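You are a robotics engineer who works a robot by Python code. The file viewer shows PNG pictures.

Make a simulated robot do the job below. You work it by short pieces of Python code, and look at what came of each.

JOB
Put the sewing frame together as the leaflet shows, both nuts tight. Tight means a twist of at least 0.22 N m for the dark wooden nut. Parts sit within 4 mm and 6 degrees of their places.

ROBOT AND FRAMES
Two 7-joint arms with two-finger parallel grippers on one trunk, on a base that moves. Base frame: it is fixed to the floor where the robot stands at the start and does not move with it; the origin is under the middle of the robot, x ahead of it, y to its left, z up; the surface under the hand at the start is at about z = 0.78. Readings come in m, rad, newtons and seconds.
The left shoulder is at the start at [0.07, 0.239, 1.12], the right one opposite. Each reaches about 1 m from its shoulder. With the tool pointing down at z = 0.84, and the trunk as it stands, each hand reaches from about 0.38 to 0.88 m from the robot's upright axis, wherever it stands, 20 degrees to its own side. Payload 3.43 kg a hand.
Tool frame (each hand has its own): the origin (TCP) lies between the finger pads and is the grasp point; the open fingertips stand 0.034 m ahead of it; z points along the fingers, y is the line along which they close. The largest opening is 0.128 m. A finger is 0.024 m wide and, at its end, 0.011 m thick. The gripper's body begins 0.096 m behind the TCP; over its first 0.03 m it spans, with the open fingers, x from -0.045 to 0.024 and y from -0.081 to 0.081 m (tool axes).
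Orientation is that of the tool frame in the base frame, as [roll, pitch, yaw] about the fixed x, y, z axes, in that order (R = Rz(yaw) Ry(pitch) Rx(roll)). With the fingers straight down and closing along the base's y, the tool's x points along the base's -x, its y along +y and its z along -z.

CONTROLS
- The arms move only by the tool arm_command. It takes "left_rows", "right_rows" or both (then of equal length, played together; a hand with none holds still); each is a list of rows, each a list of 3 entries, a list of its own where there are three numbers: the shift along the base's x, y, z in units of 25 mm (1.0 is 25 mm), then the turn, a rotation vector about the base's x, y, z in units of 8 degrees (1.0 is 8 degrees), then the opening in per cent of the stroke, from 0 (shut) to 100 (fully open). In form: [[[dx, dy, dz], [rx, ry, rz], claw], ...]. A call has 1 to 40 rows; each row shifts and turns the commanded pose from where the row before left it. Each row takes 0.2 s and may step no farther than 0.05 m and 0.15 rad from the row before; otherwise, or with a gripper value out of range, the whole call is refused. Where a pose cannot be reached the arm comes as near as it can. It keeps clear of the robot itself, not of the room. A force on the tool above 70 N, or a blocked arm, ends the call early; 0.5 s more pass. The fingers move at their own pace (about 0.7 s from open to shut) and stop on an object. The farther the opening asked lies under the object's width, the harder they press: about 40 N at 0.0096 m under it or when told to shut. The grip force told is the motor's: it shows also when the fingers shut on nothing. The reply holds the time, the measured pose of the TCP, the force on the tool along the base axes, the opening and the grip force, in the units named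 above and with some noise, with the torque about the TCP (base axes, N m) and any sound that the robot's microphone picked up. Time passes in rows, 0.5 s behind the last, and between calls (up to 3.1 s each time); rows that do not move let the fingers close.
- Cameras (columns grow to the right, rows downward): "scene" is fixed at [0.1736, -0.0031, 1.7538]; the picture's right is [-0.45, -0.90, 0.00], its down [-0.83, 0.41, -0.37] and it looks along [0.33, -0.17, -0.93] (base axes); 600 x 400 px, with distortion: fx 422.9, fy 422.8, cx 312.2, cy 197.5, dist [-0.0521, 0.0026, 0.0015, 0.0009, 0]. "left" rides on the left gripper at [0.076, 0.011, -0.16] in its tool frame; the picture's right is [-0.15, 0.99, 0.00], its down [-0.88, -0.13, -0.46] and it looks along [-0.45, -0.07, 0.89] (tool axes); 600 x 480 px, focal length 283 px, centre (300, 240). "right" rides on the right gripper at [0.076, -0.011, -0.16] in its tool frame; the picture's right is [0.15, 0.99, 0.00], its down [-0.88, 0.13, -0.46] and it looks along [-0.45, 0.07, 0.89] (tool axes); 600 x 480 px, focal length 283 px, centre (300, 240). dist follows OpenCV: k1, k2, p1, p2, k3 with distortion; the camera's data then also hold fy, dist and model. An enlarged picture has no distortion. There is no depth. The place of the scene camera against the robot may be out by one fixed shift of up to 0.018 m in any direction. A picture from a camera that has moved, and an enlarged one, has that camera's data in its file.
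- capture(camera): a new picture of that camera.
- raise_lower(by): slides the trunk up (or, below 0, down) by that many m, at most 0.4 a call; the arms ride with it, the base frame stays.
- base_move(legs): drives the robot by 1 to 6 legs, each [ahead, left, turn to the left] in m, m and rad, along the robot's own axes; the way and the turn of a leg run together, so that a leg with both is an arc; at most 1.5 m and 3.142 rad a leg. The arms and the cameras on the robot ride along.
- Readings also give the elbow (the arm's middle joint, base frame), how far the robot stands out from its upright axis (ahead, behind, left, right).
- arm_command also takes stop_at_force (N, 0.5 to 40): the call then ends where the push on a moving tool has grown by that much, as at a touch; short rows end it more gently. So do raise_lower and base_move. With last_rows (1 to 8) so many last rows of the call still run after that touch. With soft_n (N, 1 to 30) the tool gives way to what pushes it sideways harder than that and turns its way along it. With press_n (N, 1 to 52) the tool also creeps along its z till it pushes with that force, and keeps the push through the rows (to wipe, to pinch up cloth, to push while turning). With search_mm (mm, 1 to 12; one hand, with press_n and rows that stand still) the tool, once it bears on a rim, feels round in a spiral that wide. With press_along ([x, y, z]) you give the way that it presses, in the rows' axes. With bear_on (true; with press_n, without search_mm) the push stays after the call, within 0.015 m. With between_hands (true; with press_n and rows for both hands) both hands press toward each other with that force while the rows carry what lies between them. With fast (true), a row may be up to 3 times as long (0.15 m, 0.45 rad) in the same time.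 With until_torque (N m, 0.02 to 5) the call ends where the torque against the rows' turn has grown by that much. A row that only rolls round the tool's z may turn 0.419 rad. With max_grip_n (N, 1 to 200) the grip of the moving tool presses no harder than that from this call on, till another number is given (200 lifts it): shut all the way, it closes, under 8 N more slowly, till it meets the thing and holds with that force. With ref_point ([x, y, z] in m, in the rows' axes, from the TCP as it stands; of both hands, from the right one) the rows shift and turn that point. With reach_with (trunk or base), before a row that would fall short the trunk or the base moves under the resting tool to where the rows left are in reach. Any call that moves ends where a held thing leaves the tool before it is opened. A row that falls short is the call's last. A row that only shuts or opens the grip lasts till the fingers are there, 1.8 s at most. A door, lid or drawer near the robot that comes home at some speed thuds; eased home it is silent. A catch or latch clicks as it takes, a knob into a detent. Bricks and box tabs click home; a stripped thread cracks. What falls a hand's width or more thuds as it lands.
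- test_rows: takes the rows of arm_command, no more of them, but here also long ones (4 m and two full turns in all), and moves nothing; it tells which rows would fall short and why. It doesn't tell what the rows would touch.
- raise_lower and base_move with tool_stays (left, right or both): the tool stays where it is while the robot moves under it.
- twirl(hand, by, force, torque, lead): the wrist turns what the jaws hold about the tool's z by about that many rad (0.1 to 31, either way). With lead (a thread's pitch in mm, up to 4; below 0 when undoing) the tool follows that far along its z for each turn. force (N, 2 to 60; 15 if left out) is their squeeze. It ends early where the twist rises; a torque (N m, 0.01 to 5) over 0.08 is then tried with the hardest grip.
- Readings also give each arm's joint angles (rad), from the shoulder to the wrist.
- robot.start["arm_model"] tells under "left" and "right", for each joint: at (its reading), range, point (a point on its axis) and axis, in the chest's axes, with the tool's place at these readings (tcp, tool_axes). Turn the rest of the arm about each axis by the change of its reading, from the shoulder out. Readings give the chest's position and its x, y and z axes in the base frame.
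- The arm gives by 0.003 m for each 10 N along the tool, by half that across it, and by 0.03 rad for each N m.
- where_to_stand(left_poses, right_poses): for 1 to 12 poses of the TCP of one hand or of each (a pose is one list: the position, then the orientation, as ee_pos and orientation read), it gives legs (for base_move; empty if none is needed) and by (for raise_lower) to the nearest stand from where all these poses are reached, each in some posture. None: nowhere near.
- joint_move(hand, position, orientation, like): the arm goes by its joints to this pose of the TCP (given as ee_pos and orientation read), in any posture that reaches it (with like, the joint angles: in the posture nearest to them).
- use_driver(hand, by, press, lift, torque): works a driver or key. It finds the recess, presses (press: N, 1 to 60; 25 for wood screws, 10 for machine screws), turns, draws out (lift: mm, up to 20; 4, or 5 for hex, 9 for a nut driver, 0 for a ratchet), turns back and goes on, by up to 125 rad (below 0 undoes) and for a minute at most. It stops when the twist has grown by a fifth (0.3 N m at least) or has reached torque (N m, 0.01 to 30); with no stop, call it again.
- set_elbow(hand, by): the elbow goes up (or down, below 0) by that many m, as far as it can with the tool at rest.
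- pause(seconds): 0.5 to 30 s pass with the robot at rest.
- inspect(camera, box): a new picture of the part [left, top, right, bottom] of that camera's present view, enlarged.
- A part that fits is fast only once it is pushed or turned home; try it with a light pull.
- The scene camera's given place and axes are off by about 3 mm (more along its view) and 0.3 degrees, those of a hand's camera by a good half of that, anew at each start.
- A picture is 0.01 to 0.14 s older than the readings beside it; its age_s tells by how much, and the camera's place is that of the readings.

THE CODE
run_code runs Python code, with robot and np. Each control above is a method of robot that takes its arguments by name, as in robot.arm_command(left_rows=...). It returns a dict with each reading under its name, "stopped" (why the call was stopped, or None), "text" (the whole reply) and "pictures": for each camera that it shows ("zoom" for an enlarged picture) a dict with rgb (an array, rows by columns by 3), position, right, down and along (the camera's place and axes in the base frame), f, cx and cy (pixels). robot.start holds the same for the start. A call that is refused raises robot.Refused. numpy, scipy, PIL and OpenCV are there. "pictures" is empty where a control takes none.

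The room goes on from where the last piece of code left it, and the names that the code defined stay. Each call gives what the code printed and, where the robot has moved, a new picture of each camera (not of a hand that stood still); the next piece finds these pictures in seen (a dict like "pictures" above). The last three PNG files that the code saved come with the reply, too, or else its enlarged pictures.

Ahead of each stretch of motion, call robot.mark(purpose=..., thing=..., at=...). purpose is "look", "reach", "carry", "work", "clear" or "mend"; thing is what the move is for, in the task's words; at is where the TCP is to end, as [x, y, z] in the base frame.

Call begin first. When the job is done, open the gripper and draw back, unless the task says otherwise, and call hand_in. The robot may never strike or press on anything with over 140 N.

Request:
begin()

```text
The code runs in /workdir/runs/start0.
time_s: 0.0
left_ee_pos: [0.5776, -0.0249, 1.1155]
left_orientation: [3.14, -0.002, 3.142]
left_force: [-0.4, 0.3, 0.7]
left_torque: [0.0, 0.0, 0.0]
left_opening: 0.1282
left_grasp_force: 0.2
left_joint angles: [1.833, 0.171, -1.306, 1.473, -1.333, 1.895, -1.766]
left_elbow: [0.4774, 0.283, 1.2385]
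right_ee_pos: [0.417, -0.4355, 1.1508]
right_orientation: [3.141, -0.001, 3.14]
right_force: [-0.4, -0.5, -0.7]
right_torque: [-0.01, 0.01, 0.01]
right_opening: 0.1282
right_grasp_force: 0.0
right_joint angles: [-0.093, 2.119, 0.459, 1.99, -0.935, 1.628, -2.55]
right_elbow: [0.1198, -0.599, 1.3535]
trunk travel left (down, up): [-0.6, 0.34]
robot x, y, heading: [-0.0011, 0.0003, -0.003]
stands out: [0.624, 0.299, 0.354, 0.688]
chest position: [0.0036, -0.0017, 1.1201]
chest axes: [[1.0, 0.0, -0.0035], [0.0, 1.0, 0.0017], [0.0035, -0.0017, 1.0]]
at 0 s; pictures: scene, right, left
```

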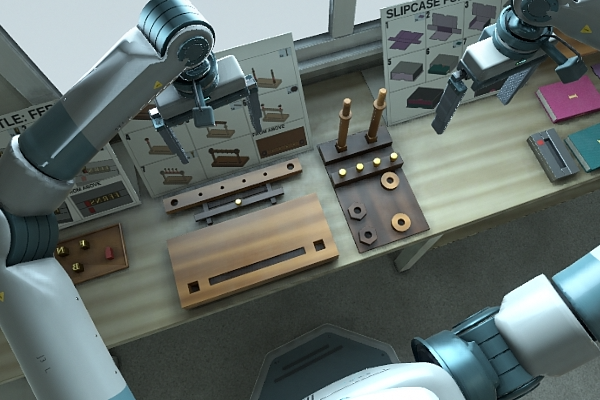

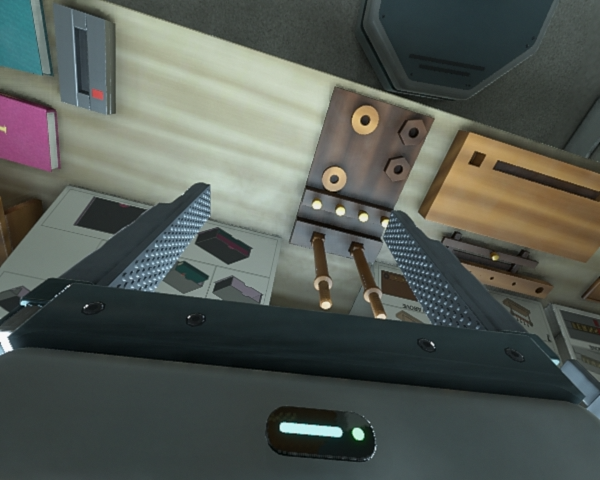

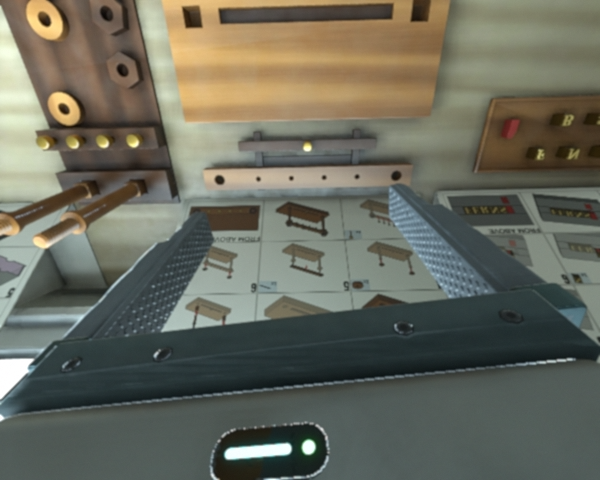

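```python
from PIL import Image
import cv2
print(robot.start.keys())
for k,v in robot.start['pictures'].items():
    print(k,{a:b for a,b in v.items() if a!='rgb'})
r=robot.inspect(camera='scene',box=[110,30,320,200])
Image.fromarray(r['pictures']['zoom']['rgb']).save('a.png')
print(r['text'])
r=robot.inspect(camera='left',box=[160,190,440,340])
Image.fromarray(r['pictures']['zoom']['rgb'][::-1,::-1]).save('b.png')
r=robot.inspect(camera='scene',box=[290,70,450,270])
Image.fromarray(r['pictures']['zoom']['rgb']).save('c.png')
print(robot.start['arm_model'])
```

```text
dict_keys(['stopped', 'text', 'time_s', 'left_ee_pos', 'left_orientation', 'left_force', 'left_torque', 'left_opening', 'left_grasp_force', 'left_joint angles', 'left_elbow', 'right_ee_pos', 'right_orientation', 'right_force', 'right_torque', 'right_opening', 'right_grasp_force', 'right_joint angles', 'right_elbow', 'trunk travel left (down, up)', 'robot x, y, heading', 'stands out', 'chest position', 'chest axes', 'pictures', 'arm_model'])
scene {'position': array([ 0.1736, -0.0031,  1.7538]), 'right': array([-0.4456, -0.8952,  0.    ]), 'down': array([-0.8309,  0.4136, -0.3722]), 'along': array([ 0.3332, -0.1658, -0.9282]), 'f': 422.9, 'cx': 312.2, 'cy': 197.5, 'fy': 422.8, 'dist': array([-0.0521,  0.0026,  0.0015,  0.0009,  0.    ]), 'model': 'radial', 'age_s': 0.076}
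right {'position': array([ 0.3423, -0.4435,  1.3111]), 'right': array([-0.1469,  0.9892,  0.0015]), 'down': array([0.8808, 0.1301, 0.4552]), 'along': array([ 0.4501,  0.0682, -0.8903]), 'f': 282.7, 'cx': 300.0, 'cy': 240.0, 'age_s': 0.026}
left {'position': array([ 0.5009, -0.014 ,  1.2763]), 'right': array([0.1484, 0.9889, 0.0015]), 'down': array([ 0.8801, -0.1327,  0.4558]), 'along': array([ 0.451 , -0.0663, -0.89  ]), 'f': 282.7, 'cx': 300.0, 'cy': 240.0, 'age_s': 0.019}
2.27 times; it has an f, cx and cy of its own
{'left': {'at': [1.83207, 0.17139, -1.30533, 1.47323, -1.33396, 1.89473, -1.76627], 'range': [[-1.15192, 2.96706], [-0.40143, 2.56563], [-2.56563, 2.56563], [0.03491, 2.51327], [-2.86234, 2.86234], [-2.00713, 2.00713], [-3.00197, 3.00197]], 'point': [[0.0661, 0.1652, 0.0003], [0.0661, 0.2414, 0.0002], [0.1883, 0.2633, 0.0333], [0.4765, 0.2836, 0.1203], [0.5267, 0.1921, 0.1623], [0.5684, -0.0206, 0.2359], [0.5688, -0.0207, 0.1809]], 'axis': [[0.0, -1.0, 0.0017], [-0.2617, 0.0017, 0.9651], [-0.951, -0.1709, -0.2576], [0.2957, -0.2601, -0.9192], [-0.1822, 0.9292, -0.3216], [0.9809, 0.1943, 0.0054], [-0.0059, 0.0023, 1.0]], 'slides': [False, False, False, False, False, False, False], 'tcp': [0.5698, -0.0212, -0.0001], 'tool_axes': [[-1.0, 0.0, -0.0059], [0.0, 1.0, -0.0023], [0.0059, -0.0023, -1.0]]}, 'right': {'at': [-0.09163, 2.11831, 0.45902, 1.98915, -0.93602, 1.62752, -2.5494], 'range': [[-1.15192, 2.96706], [-0.40143, 2.56563], [-2.56563, 2.56563], [0.03491, 2.51327], [-2.86234, 2.86234], [-2.00713, 2.00713], [-3.00197, 3.00197]], 'point': [[0.0661, -0.1614, 0.0009], [0.0661, -0.2375, 0.001], [0.072, -0.3471, 0.0678], [0.116, -0.5954, 0.2335], [0.2188, -0.5577, 0.2594], [0.4083, -0.43, 0.2733], [0.4086, -0.4302, 0.2183]], 'axis': [[0.0, -1.0, 0.0017], [-0.9961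, 0.0002, 0.0881], [0.0458, -0.853, 0.5199], [-0.3739, 0.468, 0.8007], [0.8278, 0.5577, 0.0606], [-0.5584, 0.8295, -0.005], [0.006, -0.002, -1.0]], 'slides': [False, False, False, False, False, False, False], 'tcp': [0.4097, -0.4305, 0.0373], 'tool_axes': [[-1.0, -0.0003, -0.006], [-0.0003, 1.0, -0.002], [0.006, -0.002, -1.0]]}}
at 0 s; pictures: a.png, b.png, c.png
```

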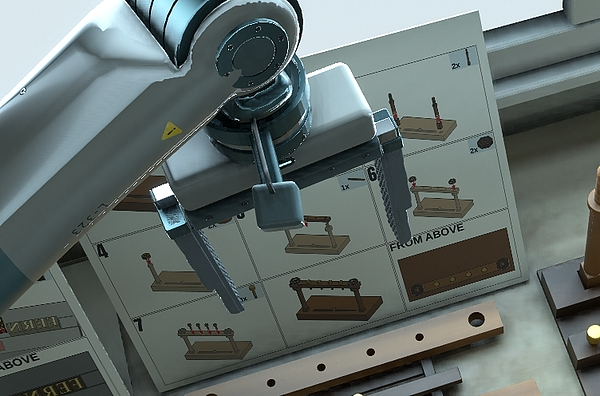

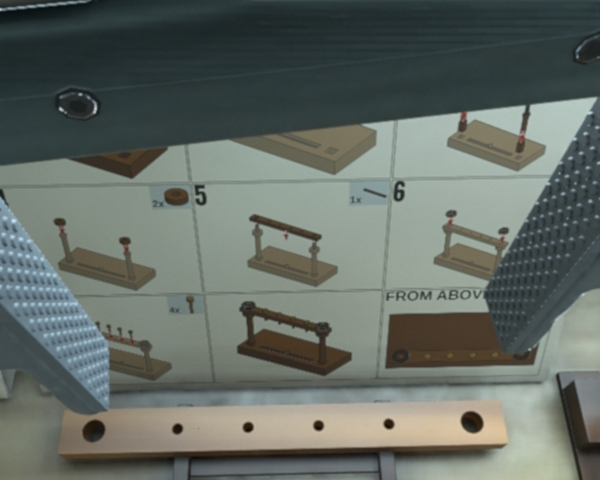

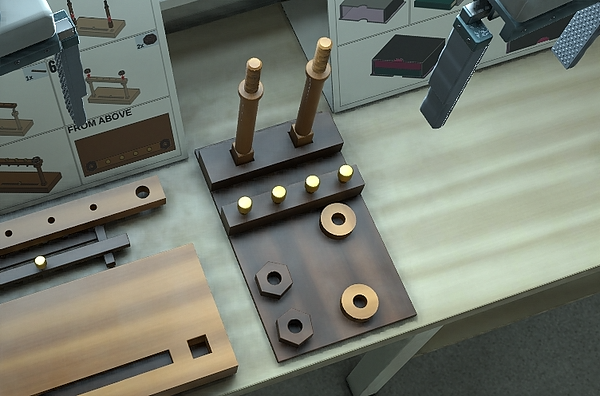

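```python
def zoom(cam,box,name=None,flip=False,scale=1):
    r=robot.inspect(camera=cam,box=[int(b) for b in box])
    p=r['pictures']['zoom']
    im=p['rgb']
    if flip: im=im[::-1,::-1]
    if name:
        I=Image.fromarray(np.ascontiguousarray(im))
        if scale!=1: I=I.resize((int(I.width*scale),int(I.height*scale)),Image.LANCZOS)
        I.save(name)
    return p
zoom('scene',[230,35,320,105],'a.png',scale=1.5)
zoom('scene',[125,110,235,200],'b.png',scale=1.5)
zoom('scene',[200,85,320,180],'c.png',scale=1.5)
```

```text
at 0 s; pictures: a.png, b.png, c.png
```

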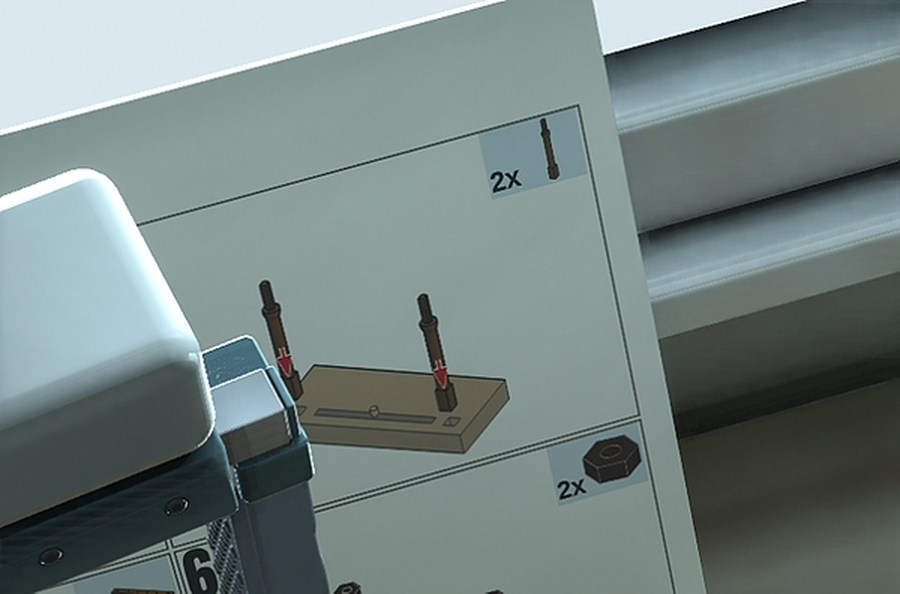

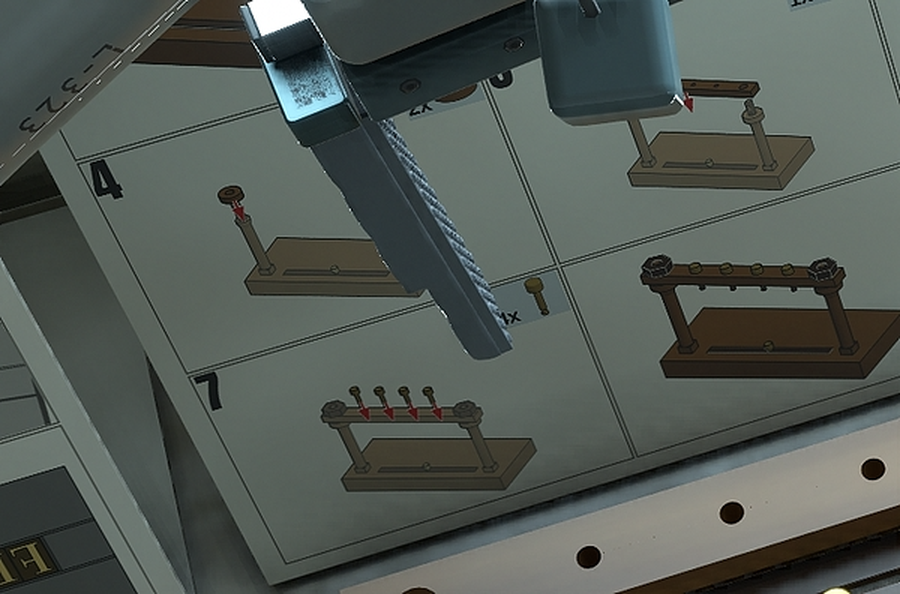

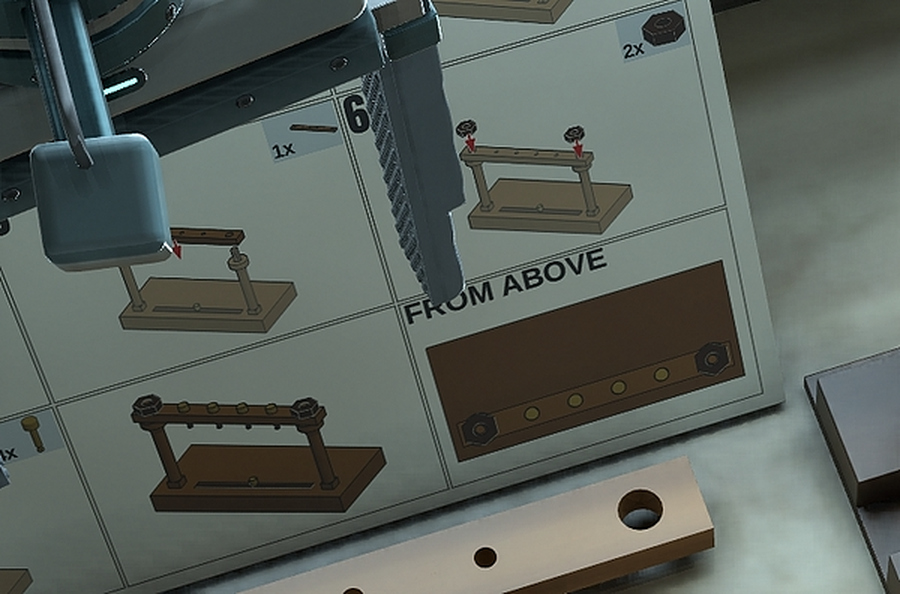

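```python
zoom('left',[250,270,430,330],'a.png',flip=True,scale=1.5)
zoom('left',[220,120,420,200],'b.png',flip=True,scale=1.5)
zoom('right',[370,230,600,370],'c.png',flip=True,scale=1.5)
```

```text
at 0 s; pictures: a.png, b.png, c.png
```

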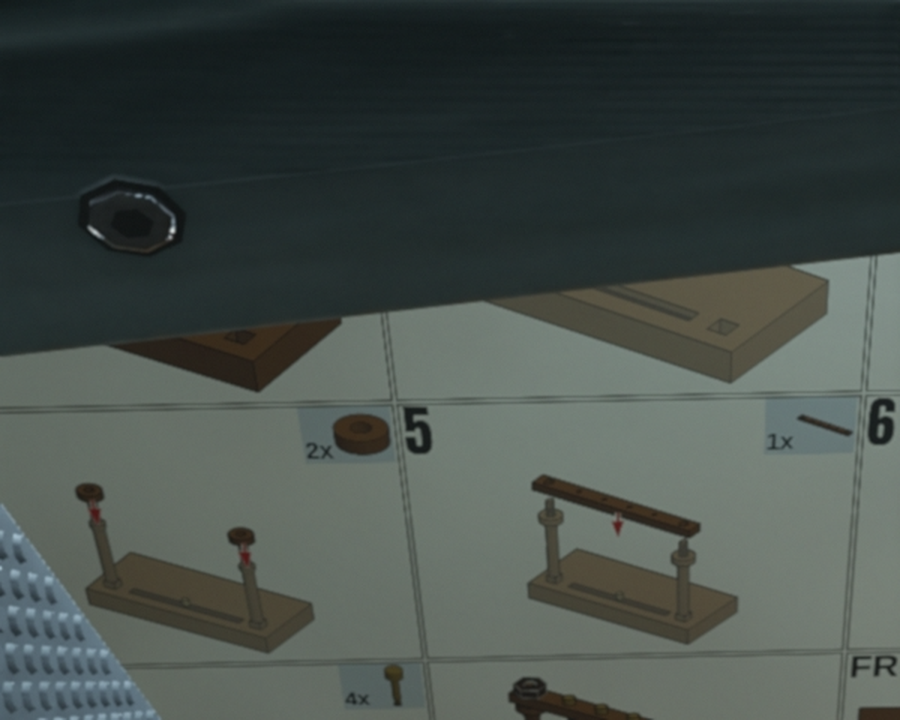

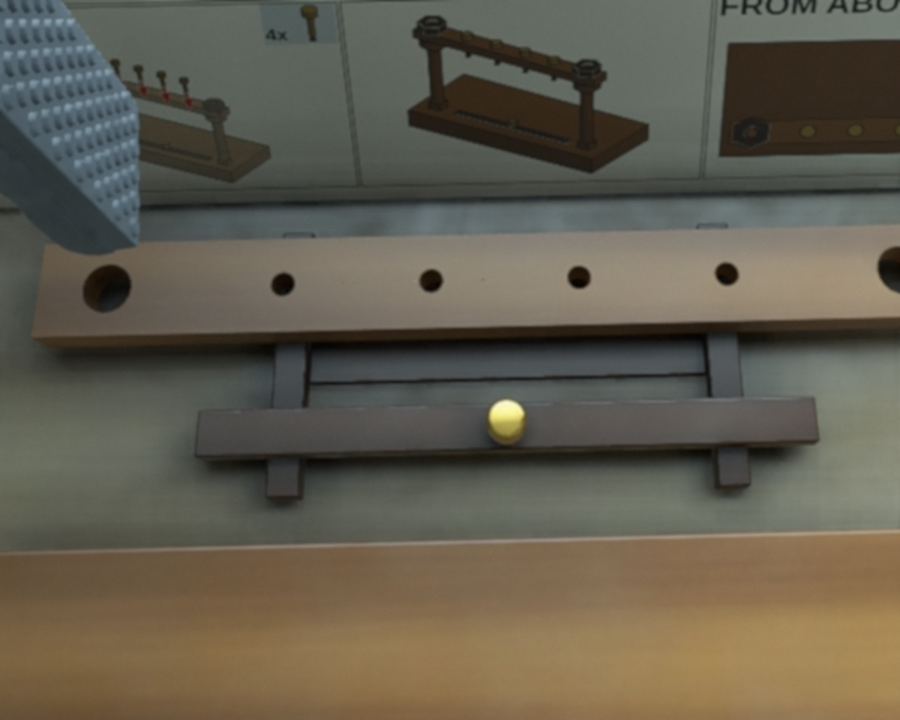

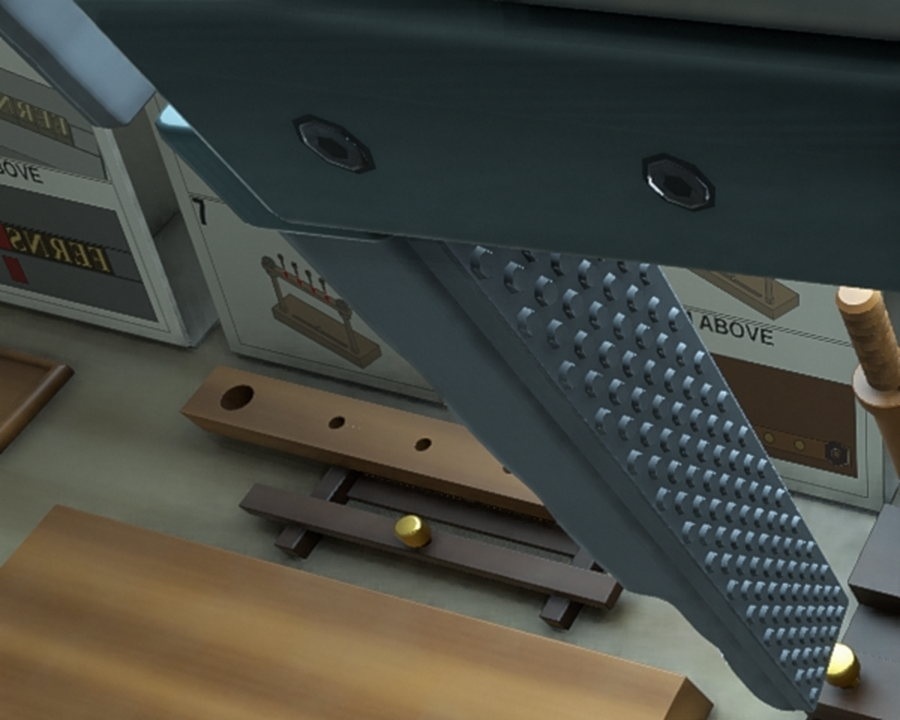

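```python
from scipy.spatial.transform import Rotation as Rot
from scipy.optimize import least_squares
def ray(p,u,v):
    x=(u-p['cx'])/p['f']; y=(v-p['cy'])/p.get('fy',p['f'])
    if p.get('dist') is not None and np.any(p['dist']):
        K=np.array([[p['f'],0,p['cx']],[0,p.get('fy',p['f']),p['cy']],[0,0,1]])
        x,y=cv2.undistortPoints(np.array([[[u,v]]],float),K,np.array(p['dist']))[0,0]
    d=x*np.array(p['right'])+y*np.array(p['down'])+np.array(p['along'])
    return np.array(p['position']),d/np.linalg.norm(d)
def onz(p,u,v,z):
    o,d=ray(p,u,v); return o+d*(z-o[2])/d[2]
def proj(p,X):
    X=np.atleast_2d(X)-np.array(p['position'])
    c=np.stack([X@p['right'],X@p['down'],X@p['along']],1)
    x=c[:,0]/c[:,2]; y=c[:,1]/c[:,2]
    if p.get('dist') is not None:
        k1,k2,p1,p2,k3=p['dist']; r2=x*x+y*y; f=1+k1*r2+k2*r2*r2+k3*r2**3
        x,y=x*f+2*p1*x*y+p2*(r2+2*x*x), y*f+p1*(r2+2*y*y)+2*p2*x*y
    return np.stack([p['f']*x+p['cx'],p.get('fy',p['f'])*y+p['cy']],1)
def tri(*obs):
    A=np.zeros((3,3));b=np.zeros(3);rs=[ray(*o) for o in obs]
    for o,d in rs:
        M=np.eye(3)-np.outer(d,d);A+=M;b+=M@o
    X=np.linalg.solve(A,b)
    return X,[round(float(np.linalg.norm(np.cross(X-o,d)))*1000,2) for o,d in rs]
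np.set_printoptions(precision=4,suppress=True,linewidth=160)
Z={}
Z['s_board']=zoom('scene',[160,180,350,315],'a.png')
Z['l_board']=zoom('left',[160,0,460,200],'b.png')
Z['r_board']=zoom('right',[410,120,600,310],'c.png')
for k in Z: print(k,Z[k]['rgb'].shape,{a:b for a,b in Z[k].items() if a!='rgb'})
```

```text
s_board (396, 600, 3) {'position': array([ 0.1736, -0.0031,  1.7538]), 'right': array([-0.4456, -0.8952,  0.    ]), 'down': array([-0.8309,  0.4136, -0.3722]), 'along': array([ 0.3332, -0.1658, -0.9282]), 'f': 1226.7, 'cx': 468.1, 'cy': 51.4, 'age_s': 0.076}
l_board (480, 600, 3) {'position': array([ 0.5009, -0.014 ,  1.2763]), 'right': array([0.1484, 0.9889, 0.0015]), 'down': array([ 0.8801, -0.1327,  0.4558]), 'along': array([ 0.451 , -0.0663, -0.89  ]), 'f': 565.4, 'cx': 280.0, 'cy': 480.0, 'age_s': 0.019}
r_board (480, 600, 3) {'position': array([ 0.3423, -0.4435,  1.3111]), 'right': array([-0.1469,  0.9892,  0.0015]), 'down': array([0.8808, 0.1301, 0.4552]), 'along': array([ 0.4501,  0.0682, -0.8903]), 'f': 714.2, 'cx': -157.9, 'cy': 303.2, 'age_s': 0.026}
at 0 s; pictures: a.png, b.png, c.png
```

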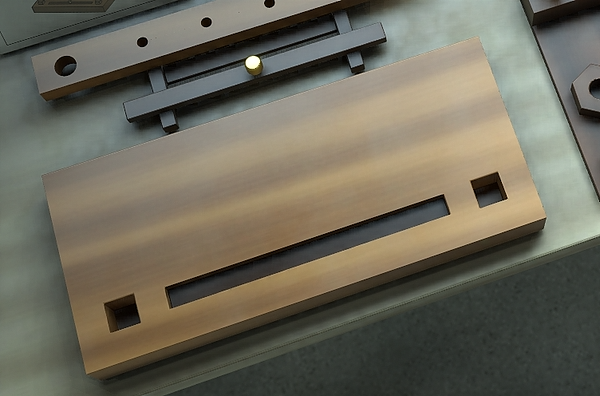

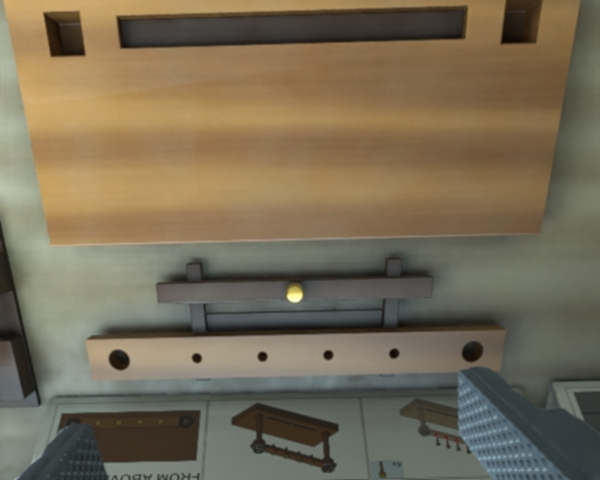

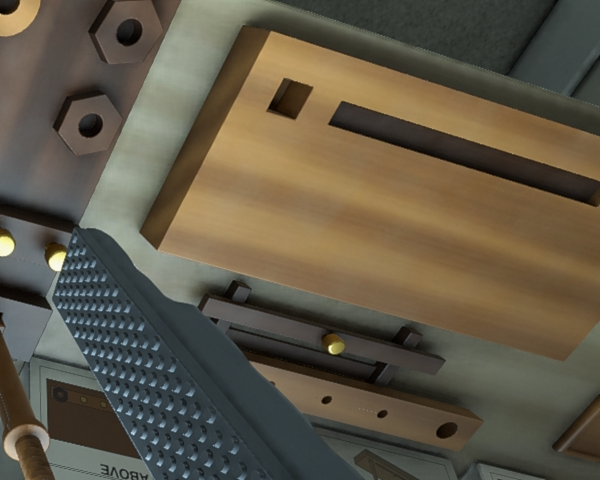

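```python
S,L,R_=Z['s_board'],Z['l_board'],Z['r_board']
pts={'farL':((43,175),(541,233),(565,360)),
'farR':((479,37),(50,244),(158,249)),
'sockR_farL':((470,180),(85,55),(296,119)),
'sockR_farR':((498,172),(52,57),(267,110)),
'sockR_nearR':((507,199),(44,12),(285,78)),
'sockR_nearL':((479,208),(80,11),(313,87)),
'slot_farR':((444,194),(121,48),(329,124)),
'slot_nearR':((450,213),(117,16),(342,101)),
'knob':((253,62),(294,294),(333,345)),
'barLhole':((65,66),(472,351),(447,430)),
}
for k,(s,l,r) in pts.items():
    X,e=tri((L,*l),(R_,*r)); Y,e2=tri((S,*s),(L,*l),(R_,*r))
    print(k,X,e,Y,e2, 'scene on z', onz(S,*s,X[2])-X)
Z['s_tray']=zoom('scene',[310,80,440,260],'a.png',scale=1.5)
Z['l_tray']=zoom('left',[0,0,200,250],'b.png',scale=1.5)
Z['r_tray']=zoom('right',[270,80,450,325],'c.png',scale=1.5)
```

```text
farL [0.5557 0.1726 0.8242] [1.37, 1.37] [0.5578 0.1741 0.8243] [4.44, 2.03, 3.17] scene on z [0.0067 0.0034 0.    ]
farR [ 0.5096 -0.1848  0.8284] [1.05, 1.05] [ 0.5107 -0.1837  0.8287] [2.84, 1.39, 2.23] scene on z [0.0036 0.0028 0.    ]
sockR_farL [ 0.4051 -0.1256  0.8281] [0.7, 0.7] [ 0.4063 -0.124   0.8281] [3.24, 1.78, 2.02] scene on z [0.0034 0.004  0.    ]
sockR_farR [ 0.4026 -0.147   0.8275] [0.94, 0.94] [ 0.4033 -0.1459  0.8273] [2.17, 1.39, 1.64] scene on z [0.0021 0.0028 0.    ]
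sockR_nearR [ 0.3806 -0.1443  0.8284] [0.38, 0.38] [ 0.3812 -0.1428  0.8277] [2.46, 1.75, 1.08] scene on z [0.0013 0.0039 0.    ]
sockR_nearL [ 0.3833 -0.1224  0.8267] [0.14, 0.14] [ 0.3841 -0.1207  0.8262] [3.06, 1.97, 1.41] scene on z [0.0024 0.0044 0.    ]
slot_farR [ 0.405  -0.1018  0.8277] [0.63, 0.63] [ 0.4059 -0.1005  0.8276] [2.55, 1.51, 1.56] scene on z [0.0025 0.0032 0.    ]
slot_nearR [ 0.3891 -0.0999  0.8276] [0.35, 0.35] [ 0.3901 -0.0984  0.8273] [2.95, 1.75, 1.56] scene on z [0.0028 0.0039 0.    ]
knob [ 0.5722 -0.0127  0.8191] [1.37, 1.37] [ 0.5745 -0.0109  0.819 ] [4.97, 2.53, 3.34] scene on z [0.007  0.0044 0.    ]
barLhole [0.6388 0.1252 0.8163] [1.32, 1.32] [0.6421 0.1286 0.8141] [4.88, 3.16, 2.95] scene on z [0.007  0.0057 0.    ]
at 0 s; pictures: a.png, b.png, c.png
```

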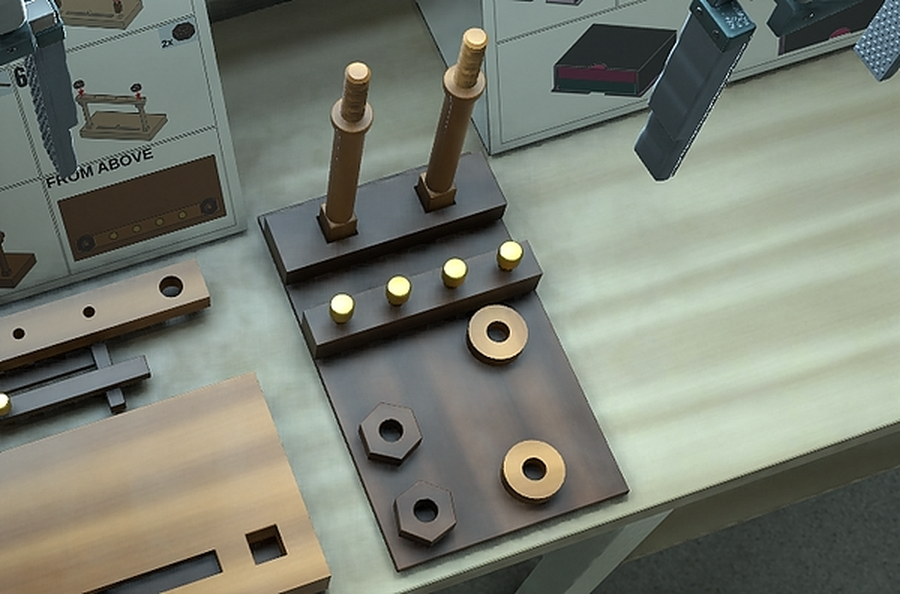

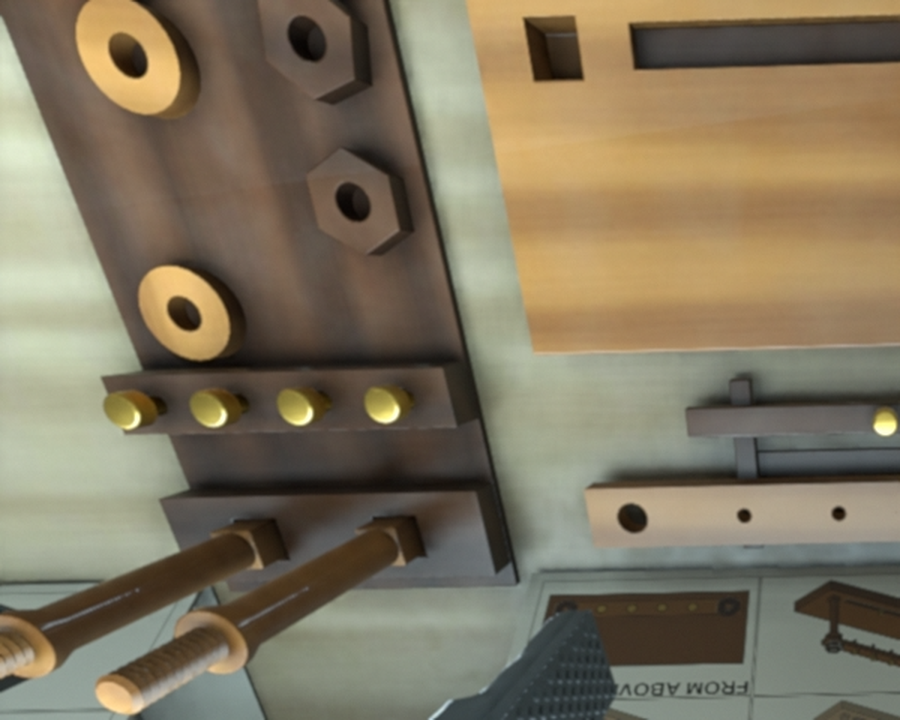

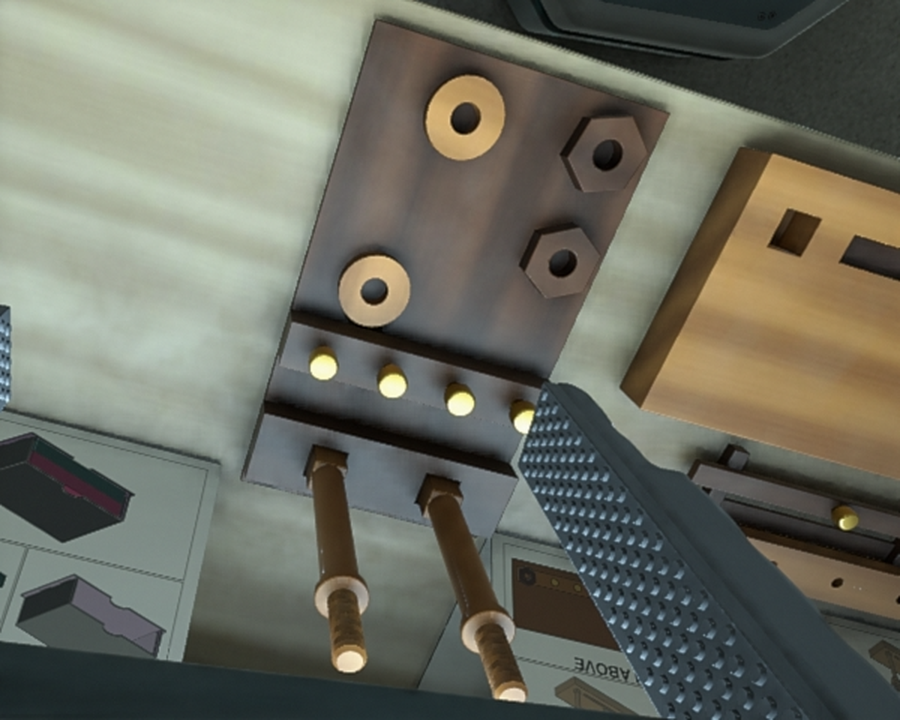

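```python
obs=[]  # name, camkey, pic, u, v
for k,(s,l,r) in pts.items():
    obs+= [(k,'s',Z['s_board'],*s),(k,'l',Z['l_board'],*l),(k,'r',Z['r_board'],*r)]
obs+=[('sockL_farL','s',S,104,303),('sockL_farL','l',L,536,43),('sockL_farR','s',S,134,293),('sockL_farR','l',L,501,44),
('slot_farL','s',S,165,287),('slot_farL','l',L,465,39),('slot_nearL','s',S,170,309),('slot_nearL','l',L,467,6),
('nearR','s',S,546,217),('nearR','r',R_,271,30)]
t={'wA':((533.5,468.5),(128,55),(465,118)),'wB':((498,332),(184,313),(374,291)),
'nA':((426,510),(307,38),(607,155)),'nB':((391,430),(353,202),(562,263)),
'P1':((342,304),(384,406),None),'P2':((398,286),(296,407),(460,402)),'P3':((454.5,269),(210,409),(393,384)),'P4':((510,251),(124,411),(323,366)),
'postL':((357,72),(118,695),(511,694)),'postR':((475,38),None,(349,660)),
'trayNR':((629,491),None,(377,19)),'trayNL':((398,568),None,(668,113)),
'barRhole':((171,286),(632,517),None),'barh4':((89,312),(744,515),None),'barh3':((19,333),(839,513),None)}
for k,v in t.items():
    for c,key,q in zip('slr',['s_tray','l_tray','r_tray'],v):
        if q: obs.append((k,c,Z[key],q[0]/1.5,q[1]/1.5))
def corr(p,x):
    q=dict(p); Rm=Rot.from_rotvec(x[3:6]).as_matrix()
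    q['position']=np.array(p['position'])+x[:3]
    for a in ['right','down','along']: q[a]=Rm@np.array(p[a])
    return q
def ba(obs):
    names=sorted(set(o[0] for o in obs))
    X0=[tri(*[(o[2],o[3],o[4]) for o in obs if o[0]==n])[0] for n in names]
    def f(x):
        cam={'s':x[:6],'l':x[6:12],'r':x[12:18]};P=x[18:].reshape(-1,3)
        r=[]
        for n,c,p,u,v in obs:
            r+=list((proj(corr(p,cam[c]),P[names.index(n)])[0]-[u,v])/0.8)
        r+=list(x[:3]/0.01)+list(x[3:6]/0.004)
        for i in (6,12): r+=list(x[i:i+3]/0.0015)+list(x[i+3:i+6]/0.004)
        return np.array(r)
    s=least_squares(f,np.r_[np.zeros(18),np.ravel(X0)],x_scale=0.001,loss='soft_l1')
    print(s.x[:18].reshape(3,6), np.sqrt(np.mean(s.fun**2)))
    return s.x[:18].reshape(3,6),dict(zip(names,s.x[18:].reshape(-1,3)))
C,P=ba(obs)
for k in P: print(k,P[k])
```

```text
[[ 0.0021 -0.0039 -0.0118 -0.0001  0.0007  0.0017]
 [-0.      0.0002 -0.0015  0.0024 -0.0002  0.0002]
 [-0.     -0.0001  0.0021  0.0017 -0.0017 -0.0023]] 0.4227678988775613
P1 [ 0.5237 -0.2591  0.8451]
P2 [ 0.5176 -0.3021  0.846 ]
P3 [ 0.5119 -0.345   0.8461]
P4 [ 0.5066 -0.3885  0.8458]
barLhole [0.6391 0.125  0.8199]
barRhole [ 0.6023 -0.1597  0.8207]
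barh3 [ 0.6178 -0.044   0.8195]
barh4 [ 0.611  -0.0972  0.8186]
farL [0.5557 0.1695 0.8309]
farR [ 0.5106 -0.1831  0.8289]
knob [ 0.5732 -0.0118  0.822 ]
nA [ 0.3701 -0.2467  0.8123]
nB [ 0.4332 -0.2535  0.8122]
nearR [ 0.3553 -0.1628  0.8275]
postL [ 0.5932 -0.2943  1.0171]
postR [ 0.5839 -0.3727  1.0164]
slot_farL [0.434  0.1165 0.829 ]
slot_farR [ 0.4062 -0.1003  0.8291]
slot_nearL [0.4173 0.1187 0.827 ]
slot_nearR [ 0.3904 -0.0983  0.829 ]
sockL_farL [0.4428 0.1611 0.8293]
sockL_farR [0.4399 0.1388 0.8296]
sockR_farL [ 0.4065 -0.1237  0.8294]
sockR_farR [ 0.4037 -0.1453  0.8282]
sockR_nearL [ 0.3844 -0.1205  0.8276]
sockR_nearR [ 0.3817 -0.1424  0.8289]
trayNL [ 0.3447 -0.2129  0.796 ]
trayNR [ 0.3218 -0.3879  0.7957]
wA [ 0.3633 -0.3309  0.8105]
wB [ 0.4666 -0.3618  0.8103]
at 0 s; pictures: none, as the robot has not moved
```

```python
def Rdown(yaw_deg):
    return Rot.from_euler('z',np.radians(yaw_deg))*Rot.from_euler('xyz',[np.pi,0,np.pi])
def pose(p,yaw): return list(map(float,p))+list(map(float,Rdown(yaw).as_euler('xyz')))
Y=-7.3
lp=[pose([0.573,-0.012,0.845],Y),pose([0.412,0.009,0.865],Y),pose([0.62,-0.017,0.84],Y-90),pose([0.412,0.009,1.01],Y-90),pose([0.412,0.009,1.07],Y-90)]
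rp=[pose([0.593,-0.294,1.01],Y),pose([0.394,-0.133,1.01],Y),pose([0.43,0.151,1.01],Y),pose([0.394,-0.133,1.1],Y),pose([0.43,0.151,1.1],Y),pose([0.363,-0.331,0.83],Y),pose([0.37,-0.247,0.83],Y)]
print(robot.where_to_stand(left_poses=lp)['text'])
print(robot.where_to_stand(right_poses=rp)['text'])
Z['r_strip']=zoom('right',[470,235,535,280],'a.png',flip=True,scale=1.5)
Z['s_strip']=zoom('scene',[205,175,275,222],'b.png',scale=1.5)
Z['s_posts']=zoom('scene',[315,82,415,162],'c.png',scale=1.5)
```

```text
legs: []
by: 0.0
legs: []
by: 0.1
at 0 s; pictures: scene, a.png, b.png, c.png
```

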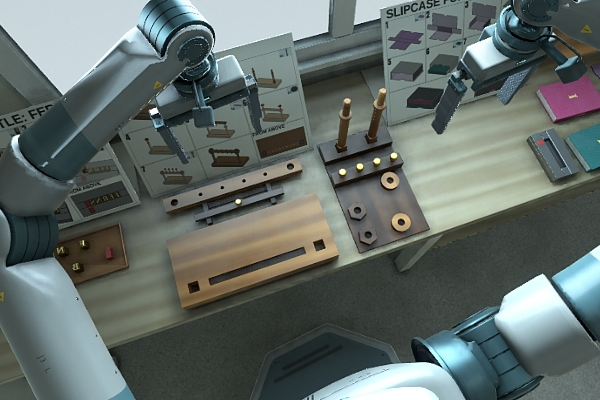

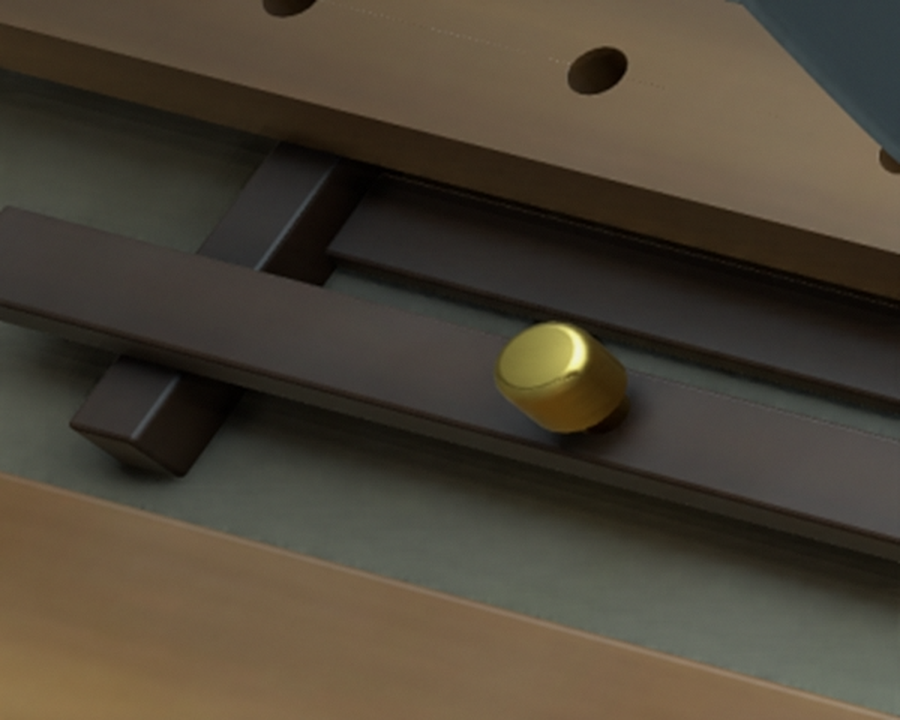

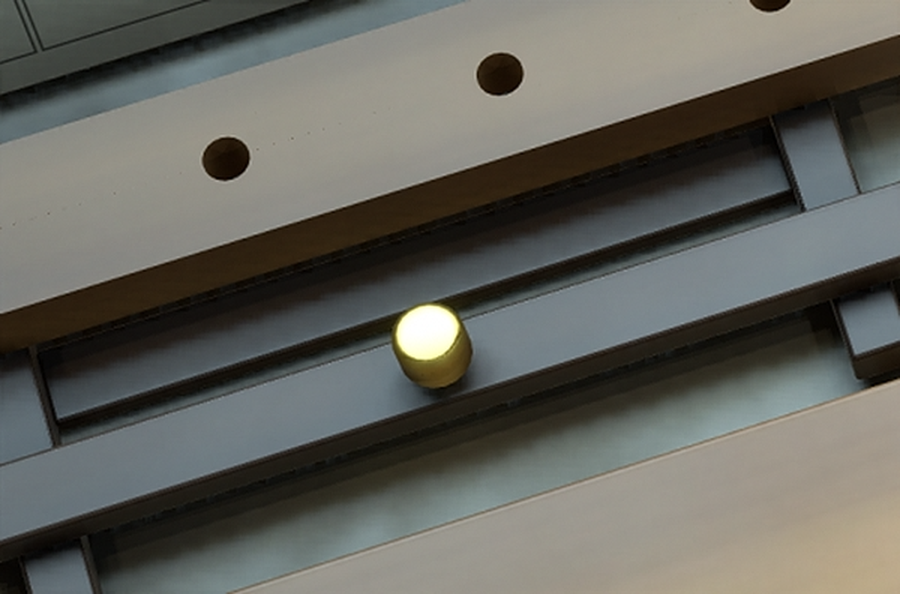

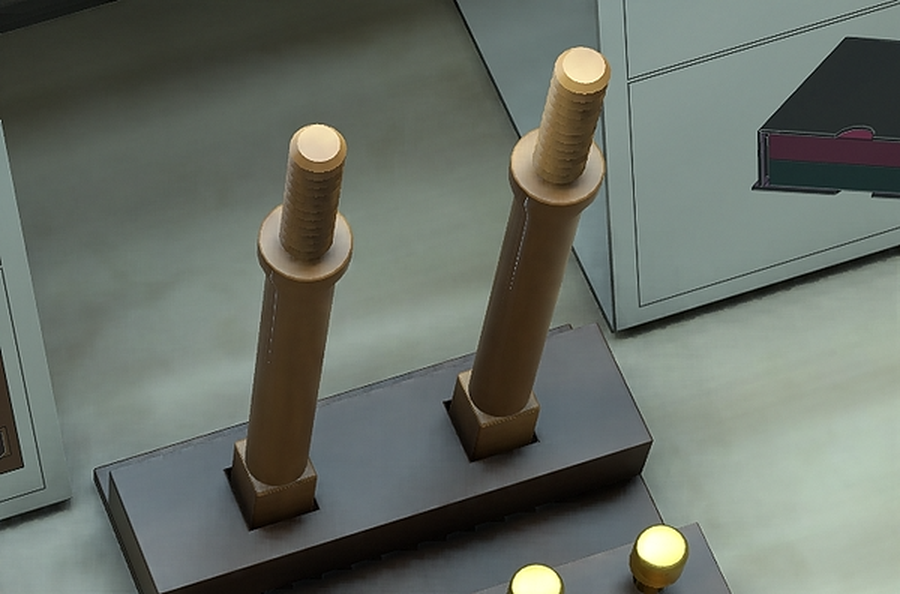

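```python
cs=lambda p:corr(p,C[0]); cl=lambda p:corr(p,C[1]); cr=lambda p:corr(p,C[2])
def T(p,u,v,s=1.5): return (p,u/s,v/s)
def TF(p,u,v,s=1.5): return (p,p['rgb'].shape[1]-1-u/s,p['rgb'].shape[0]-1-v/s)
print('knob top',tri(T(cs(Z['s_strip']),429,332),TF(cr(Z['r_strip']),541,361)))
for n,l,s in [('strip L far',(432,276),(123,104)),('strip L near',(433,296),(128,122)),('strip R a',(157,283),(386,39)),('strip R b',(159,303),(381,22))]:
    print(n,onz(cl(L),*l,0.808),onz(cs(S),*s,0.808))
print(tri((cl(L),433,296),(cs(S),123,104),(cr(R_),436,374)))
print(tri((cl(L),432,276),(cs(S),128,122),(cr(R_),444,359)))
print(tri((cl(L),157,283),(cs(S),386,39),(cr(R_),212,296)))
sp=cs(Z['s_posts'])
def zalong(p,u,v,xy):
    o,d=ray(p,u,v); t=((np.array(xy)-o[:2])@d[:2])/(d[:2]@d[:2]); return o+t*d
for n,u,v in [('top',319,143),('collar',305,243),('foot top',277,466),('rack',274,489)]:
    print(n,zalong(*T(sp,u,v),P['postL'][:2]))
print('collar',tri(T(sp,305,243),T(cr(Z['r_tray']),488,630),T(cl(Z['l_tray']),211,640)))
print('rack',tri(T(sp,108,472),T(cl(Z['l_tray']),494,574)))
print('table',tri(T(sp,94,471),T(cl(Z['l_tray']),515,583)))
for w,z in [(59,1.012),(94,0.96)]:
    print(np.linalg.norm(onz(*T(sp,319-w/2,200),z)-onz(*T(sp,319+w/2,200),z)))
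st={'r':robot.start}
def rows_to(p0,R0,p1,R1,op,n):
    dp=(np.array(p1)-p0)/n/0.025; dr=(R1*R0.inv()).as_rotvec()/n/np.radians(8)
    return [[list(map(float,dp)),list(map(float,dr)),op]]*n
p=np.array(robot.start['right_ee_pos']);R0=Rdown(0);rows=[]
for q in [[0.593,-0.294,1.01],[0.593,-0.294,1.08],[0.43,0.151,1.08],[0.43,0.151,1.01],[0.43,0.151,1.1],[0.394,-0.133,1.1],[0.394,-0.133,1.0],[0.363,-0.331,0.84]]:
    rows+=rows_to(p,R0,q,Rdown(Y),30,1);p=np.array(q);R0=Rdown(Y)
print(robot.test_rows(right_rows=rows)['text'])
```

```text
knob top (array([ 0.5722, -0.0116,  0.8259]), [0.03, 0.03])
strip L far [0.5778 0.097  0.808 ] [0.5931 0.0962 0.808 ]
strip L near [0.5931 0.0973 0.808 ] [0.5769 0.098  0.808 ]
strip R a [ 0.5509 -0.1173  0.808 ] [ 0.5504 -0.1177  0.808 ]
strip R b [ 0.5659 -0.1195  0.808 ] [ 0.566  -0.1204  0.808 ]
(array([0.5923, 0.0963, 0.8105]), [0.48, 0.51, 0.04])
(array([0.5778, 0.0975, 0.808 ]), [0.53, 0.98, 0.93])
(array([ 0.55  , -0.117 ,  0.8101]), [0.67, 0.58, 0.39])
top [ 0.5932 -0.2942  1.0185]
collar [ 0.5933 -0.2941  0.9686]
foot top [ 0.593  -0.2945  0.8354]
rack [ 0.593  -0.2945  0.8196]
collar (array([ 0.5925, -0.294 ,  0.97  ]), [0.49, 0.22, 0.35])
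rack (array([ 0.6219, -0.2466,  0.8235]), [0.27, 0.27])
table (array([ 0.6361, -0.2487,  0.7991]), [0.08, 0.08])
0.016336659961242388
0.02788190592964486
right hand would fall short: row 3, 4, 5, 6, 8 (row 3: joint 2 at its end (1 is at the shoulder); short by 0.307 m and 0.0 rad; the last pose is in reach with the trunk moved by 0.05 m; with reach_with the robot looks for a place from which the rows are in reach)
at 0 s; pictures: scene
```

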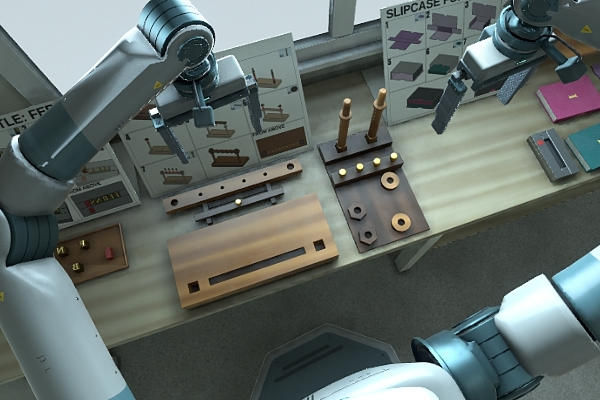

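```python
AM=robot.start['arm_model']
def fk(h,q,full=False):
    m=AM[h];Rm=np.eye(3);t=np.zeros(3);ptsj=[];axs=[]
    for i in range(7):
        a=np.array(m['axis'][i]);a=a/np.linalg.norm(a);p=np.array(m['point'][i])
        ptsj.append(Rm@p+t);axs.append(Rm@a)
        Ri=Rot.from_rotvec(a*(q[i]-m['at'][i])).as_matrix()
        t=Rm@(p-Ri@p)+t;Rm=Rm@Ri
    tcp=Rm@np.array(m['tcp'])+t;Rt=Rm@np.array(m['tool_axes']).T
    if full: return tcp,Rt,np.array(ptsj),np.array(axs)
    return tcp,Rt
def ik(h,p,Rt,q0,chest,w=0.02):
    rg=np.array(AM[h]['range']);mid=rg.mean(1);half=(rg[:,1]-rg[:,0])/2
    def f(q):
        a,b=fk(h,q)
        return np.r_[(a+chest-p)*10,Rot.from_matrix(b@Rt.as_matrix().T).as_rotvec()*3,w*((q-mid)/half)**3]
    s=least_squares(f,np.clip(q0,rg[:,0]+1e-3,rg[:,1]-1e-3),bounds=(rg[:,0],rg[:,1]))
    return s.x,np.linalg.norm(s.fun[:6])
ch=np.array(robot.start['chest position'])
for dz in [0,0.1,0.2,0.3]:
  print('trunk',dz)
  for h,lst in [('right',[([0.593,-0.294,1.07],Y),([0.394,-0.133,1.07],Y),([0.412,0.009,1.07],Y),([0.43,0.151,1.07],Y),([0.43,0.151,1.0],Y),([0.363,-0.331,0.83],Y)]),('left',[([0.572,-0.012,0.845],Y),([0.412,0.009,0.865],Y),([0.62,-0.017,0.84],Y+90),([0.412,0.009,1.06],Y+90)])]:
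    q=np.array(robot.start[h+'_joint angles'])
    for p,y in lst:
        q,e=ik(h,np.array(p),Rdown(y),q,ch+[0,0,dz])
        print(' ',h,p,np.round(q,2),round(e,3),'elbow',np.round(fk(h,q,True)[2][3]+ch+[0,0,dz],2))
```

```text
trunk 0
  right [0.593, -0.294, 1.07] [-0.81  2.42  0.91  1.7  -1.03  1.41 -2.27] 0.0 elbow [ 0.33 -0.5   1.34]
  right [0.394, -0.133, 1.07] [-0.74  2.54  1.19  2.28 -0.95  1.27 -1.56] 0.0 elbow [ 0.33 -0.45  1.39]
  right [0.412, 0.009, 1.07] [-1.09  2.57  1.57  2.22 -1.1   1.35 -1.38] 0.912 elbow [ 0.4  -0.44  1.3 ]
  right [0.43, 0.151, 1.07] [-1.14  2.57  1.57  2.21 -1.17  1.14 -1.38] 2.05 elbow [ 0.41 -0.44  1.28]
  right [0.43, 0.151, 1.0] [-1.15  2.57  1.44  2.26 -1.27  1.04 -1.36] 2.074 elbow [ 0.42 -0.45  1.27]
  right [0.363, -0.331, 0.83] [-0.82  2.18  0.37  2.51 -1.77  0.93 -1.65] 0.0 elbow [ 0.28 -0.58  1.27]
  left [0.572, -0.012, 0.845] [ 1.65  0.24 -1.79  1.68 -1.51  1.37 -1.84] 0.0 elbow [0.49 0.31 1.15]
  left [0.412, 0.009, 0.865] [ 1.73  0.28 -1.8   2.2  -1.55  1.33 -1.37] 0.0 elbow [0.49 0.33 1.18]
  left [0.62, -0.017, 0.84] [ 1.63  0.19 -1.78  1.49 -1.5   1.38 -0.41] 0.0 elbow [0.5  0.29 1.14]
  left [0.412, 0.009, 1.06] [ 2.12  0.32 -1.66  2.09 -1.06  1.4  -0.  ] 0.0 elbow [0.43 0.34 1.34]
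trunk 0.1
  right [0.593, -0.294, 1.07] [-0.92  2.42  0.82  1.79 -1.14  1.22 -2.21] 0.0 elbow [ 0.35 -0.51  1.41]
  right [0.394, -0.133, 1.07] [-0.95  2.57  1.13  2.39 -1.24  1.16 -1.38] 0.0 elbow [ 0.38 -0.45  1.43]
  right [0.412, 0.009, 1.07] [-1.15  2.57  1.39  2.31 -1.29  1.19 -1.34] 0.961 elbow [ 0.42 -0.45  1.37]
  right [0.43, 0.151, 1.07] [-1.15  2.57  1.38  2.28 -1.31  0.99 -1.36] 2.107 elbow [ 0.42 -0.45  1.37]
  right [0.43, 0.151, 1.0] [-1.15  2.57  1.24  2.31 -1.42  0.88 -1.34] 2.237 elbow [ 0.42 -0.45  1.37]
  right [0.363, -0.331, 0.83] [-1.14  2.27  0.34  2.41 -2.12  0.79 -1.42] 0.0 elbow [ 0.34 -0.56  1.31]
  left [0.572, -0.012, 0.845] [ 1.46  0.23 -1.8   1.62 -1.69  1.33 -1.85] 0.0 elbow [0.49 0.3  1.17]
  left [0.412, 0.009, 0.865] [ 1.5   0.28 -1.86  2.15 -1.8   1.35 -1.37] 0.0 elbow [0.49 0.33 1.18]
  left [0.62, -0.017, 0.84] [ 1.44  0.18 -1.77  1.43 -1.67  1.33 -0.43] 0.0 elbow [0.49 0.29 1.16]
  left [0.412, 0.009, 1.06] [ 1.93  0.3  -1.73  2.18 -1.3   1.34  0.12] 0.0 elbow [0.46 0.34 1.37]
trunk 0.2
  right [0.593, -0.294, 1.07] [-1.05  2.44  0.73  1.82 -1.26  1.03 -2.15] 0.0 elbow [ 0.38 -0.5   1.47]
  right [0.394, -0.133, 1.07] [-1.15  2.57  1.03  2.43 -1.56  1.09 -1.26] 0.114 elbow [ 0.42 -0.45  1.46]
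  right [0.412, 0.009, 1.07] [-1.15  2.57  1.12  2.36 -1.49  0.96 -1.31] 1.183 elbow [ 0.42 -0.45  1.46]
  right [0.43, 0.151, 1.07] [-1.15  2.57  1.18  2.33 -1.46  0.83 -1.34] 2.315 elbow [ 0.42 -0.45  1.46]
  right [0.43, 0.151, 1.0] [-1.15  2.57  1.04  2.34 -1.57  0.73 -1.32] 2.547 elbow [ 0.42 -0.45  1.46]
  right [0.363, -0.331, 0.83] [-1.15  2.57  0.01  2.29 -2.56  0.38 -0.94] 0.614 elbow [ 0.41 -0.47  1.44]
  left [0.572, -0.012, 0.845] [ 1.27  0.2  -1.8   1.49 -1.85  1.27 -1.91] 0.0 elbow [0.48 0.29 1.19]
  left [0.412, 0.009, 0.865] [ 1.27  0.29 -1.89  2.02 -2.02  1.36 -1.44] 0.0 elbow [0.47 0.33 1.19]
  left [0.62, -0.017, 0.84] [ 1.25  0.15 -1.75  1.28 -1.82  1.28 -0.5 ] 0.0 elbow [0.48 0.27 1.18]
  left [0.412, 0.009, 1.06] [ 1.72  0.28 -1.81  2.2  -1.57  1.33  0.2 ] 0.0 elbow [0.49 0.33 1.38]
trunk 0.3
  right [0.593, -0.294, 1.07] [-1.15  2.57  0.53  1.78 -1.28  0.75 -2.13] 0.02 elbow [ 0.42 -0.46  1.55]
  right [0.394, -0.133, 1.07] [-1.15  2.57  0.71  2.42 -1.82  0.81 -1.24] 0.573 elbow [ 0.42 -0.45  1.55]
  right [0.412, 0.009, 1.07] [-1.15  2.57  0.88  2.38 -1.68  0.76 -1.29] 1.577 elbow [ 0.42 -0.45  1.56]
  right [0.43, 0.151, 1.07] [-1.15  2.57  0.98  2.35 -1.62  0.68 -1.31] 2.667 elbow [ 0.42 -0.45  1.56]
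  right [0.43, 0.151, 1.0] [-1.15  2.57  0.86  2.35 -1.72  0.6  -1.29] 2.991 elbow [ 0.42 -0.45  1.55]
  right [0.363, -0.331, 0.83] [-1.15  2.38  0.    2.23 -2.48  0.34 -1.2 ] 1.533 elbow [ 0.37 -0.53  1.52]
  left [0.572, -0.012, 0.845] [ 1.1   0.15 -1.79  1.27 -1.96  1.18 -2.01] 0.0 elbow [0.45 0.27 1.22]
  left [0.412, 0.009, 0.865] [ 1.06  0.29 -1.88  1.84 -2.19  1.31 -1.56] 0.0 elbow [0.43 0.33 1.21]
  left [0.62, -0.017, 0.84] [ 1.08  0.07 -1.72  1.04 -1.93  1.18 -0.62] 0.0 elbow [0.45 0.24 1.21]
  left [0.412, 0.009, 1.06] [ 1.48  0.28 -1.86  2.14 -1.81  1.36  0.2 ] 0.0 elbow [0.49 0.33 1.38]
at 0 s; pictures: none, as the robot has not moved
```

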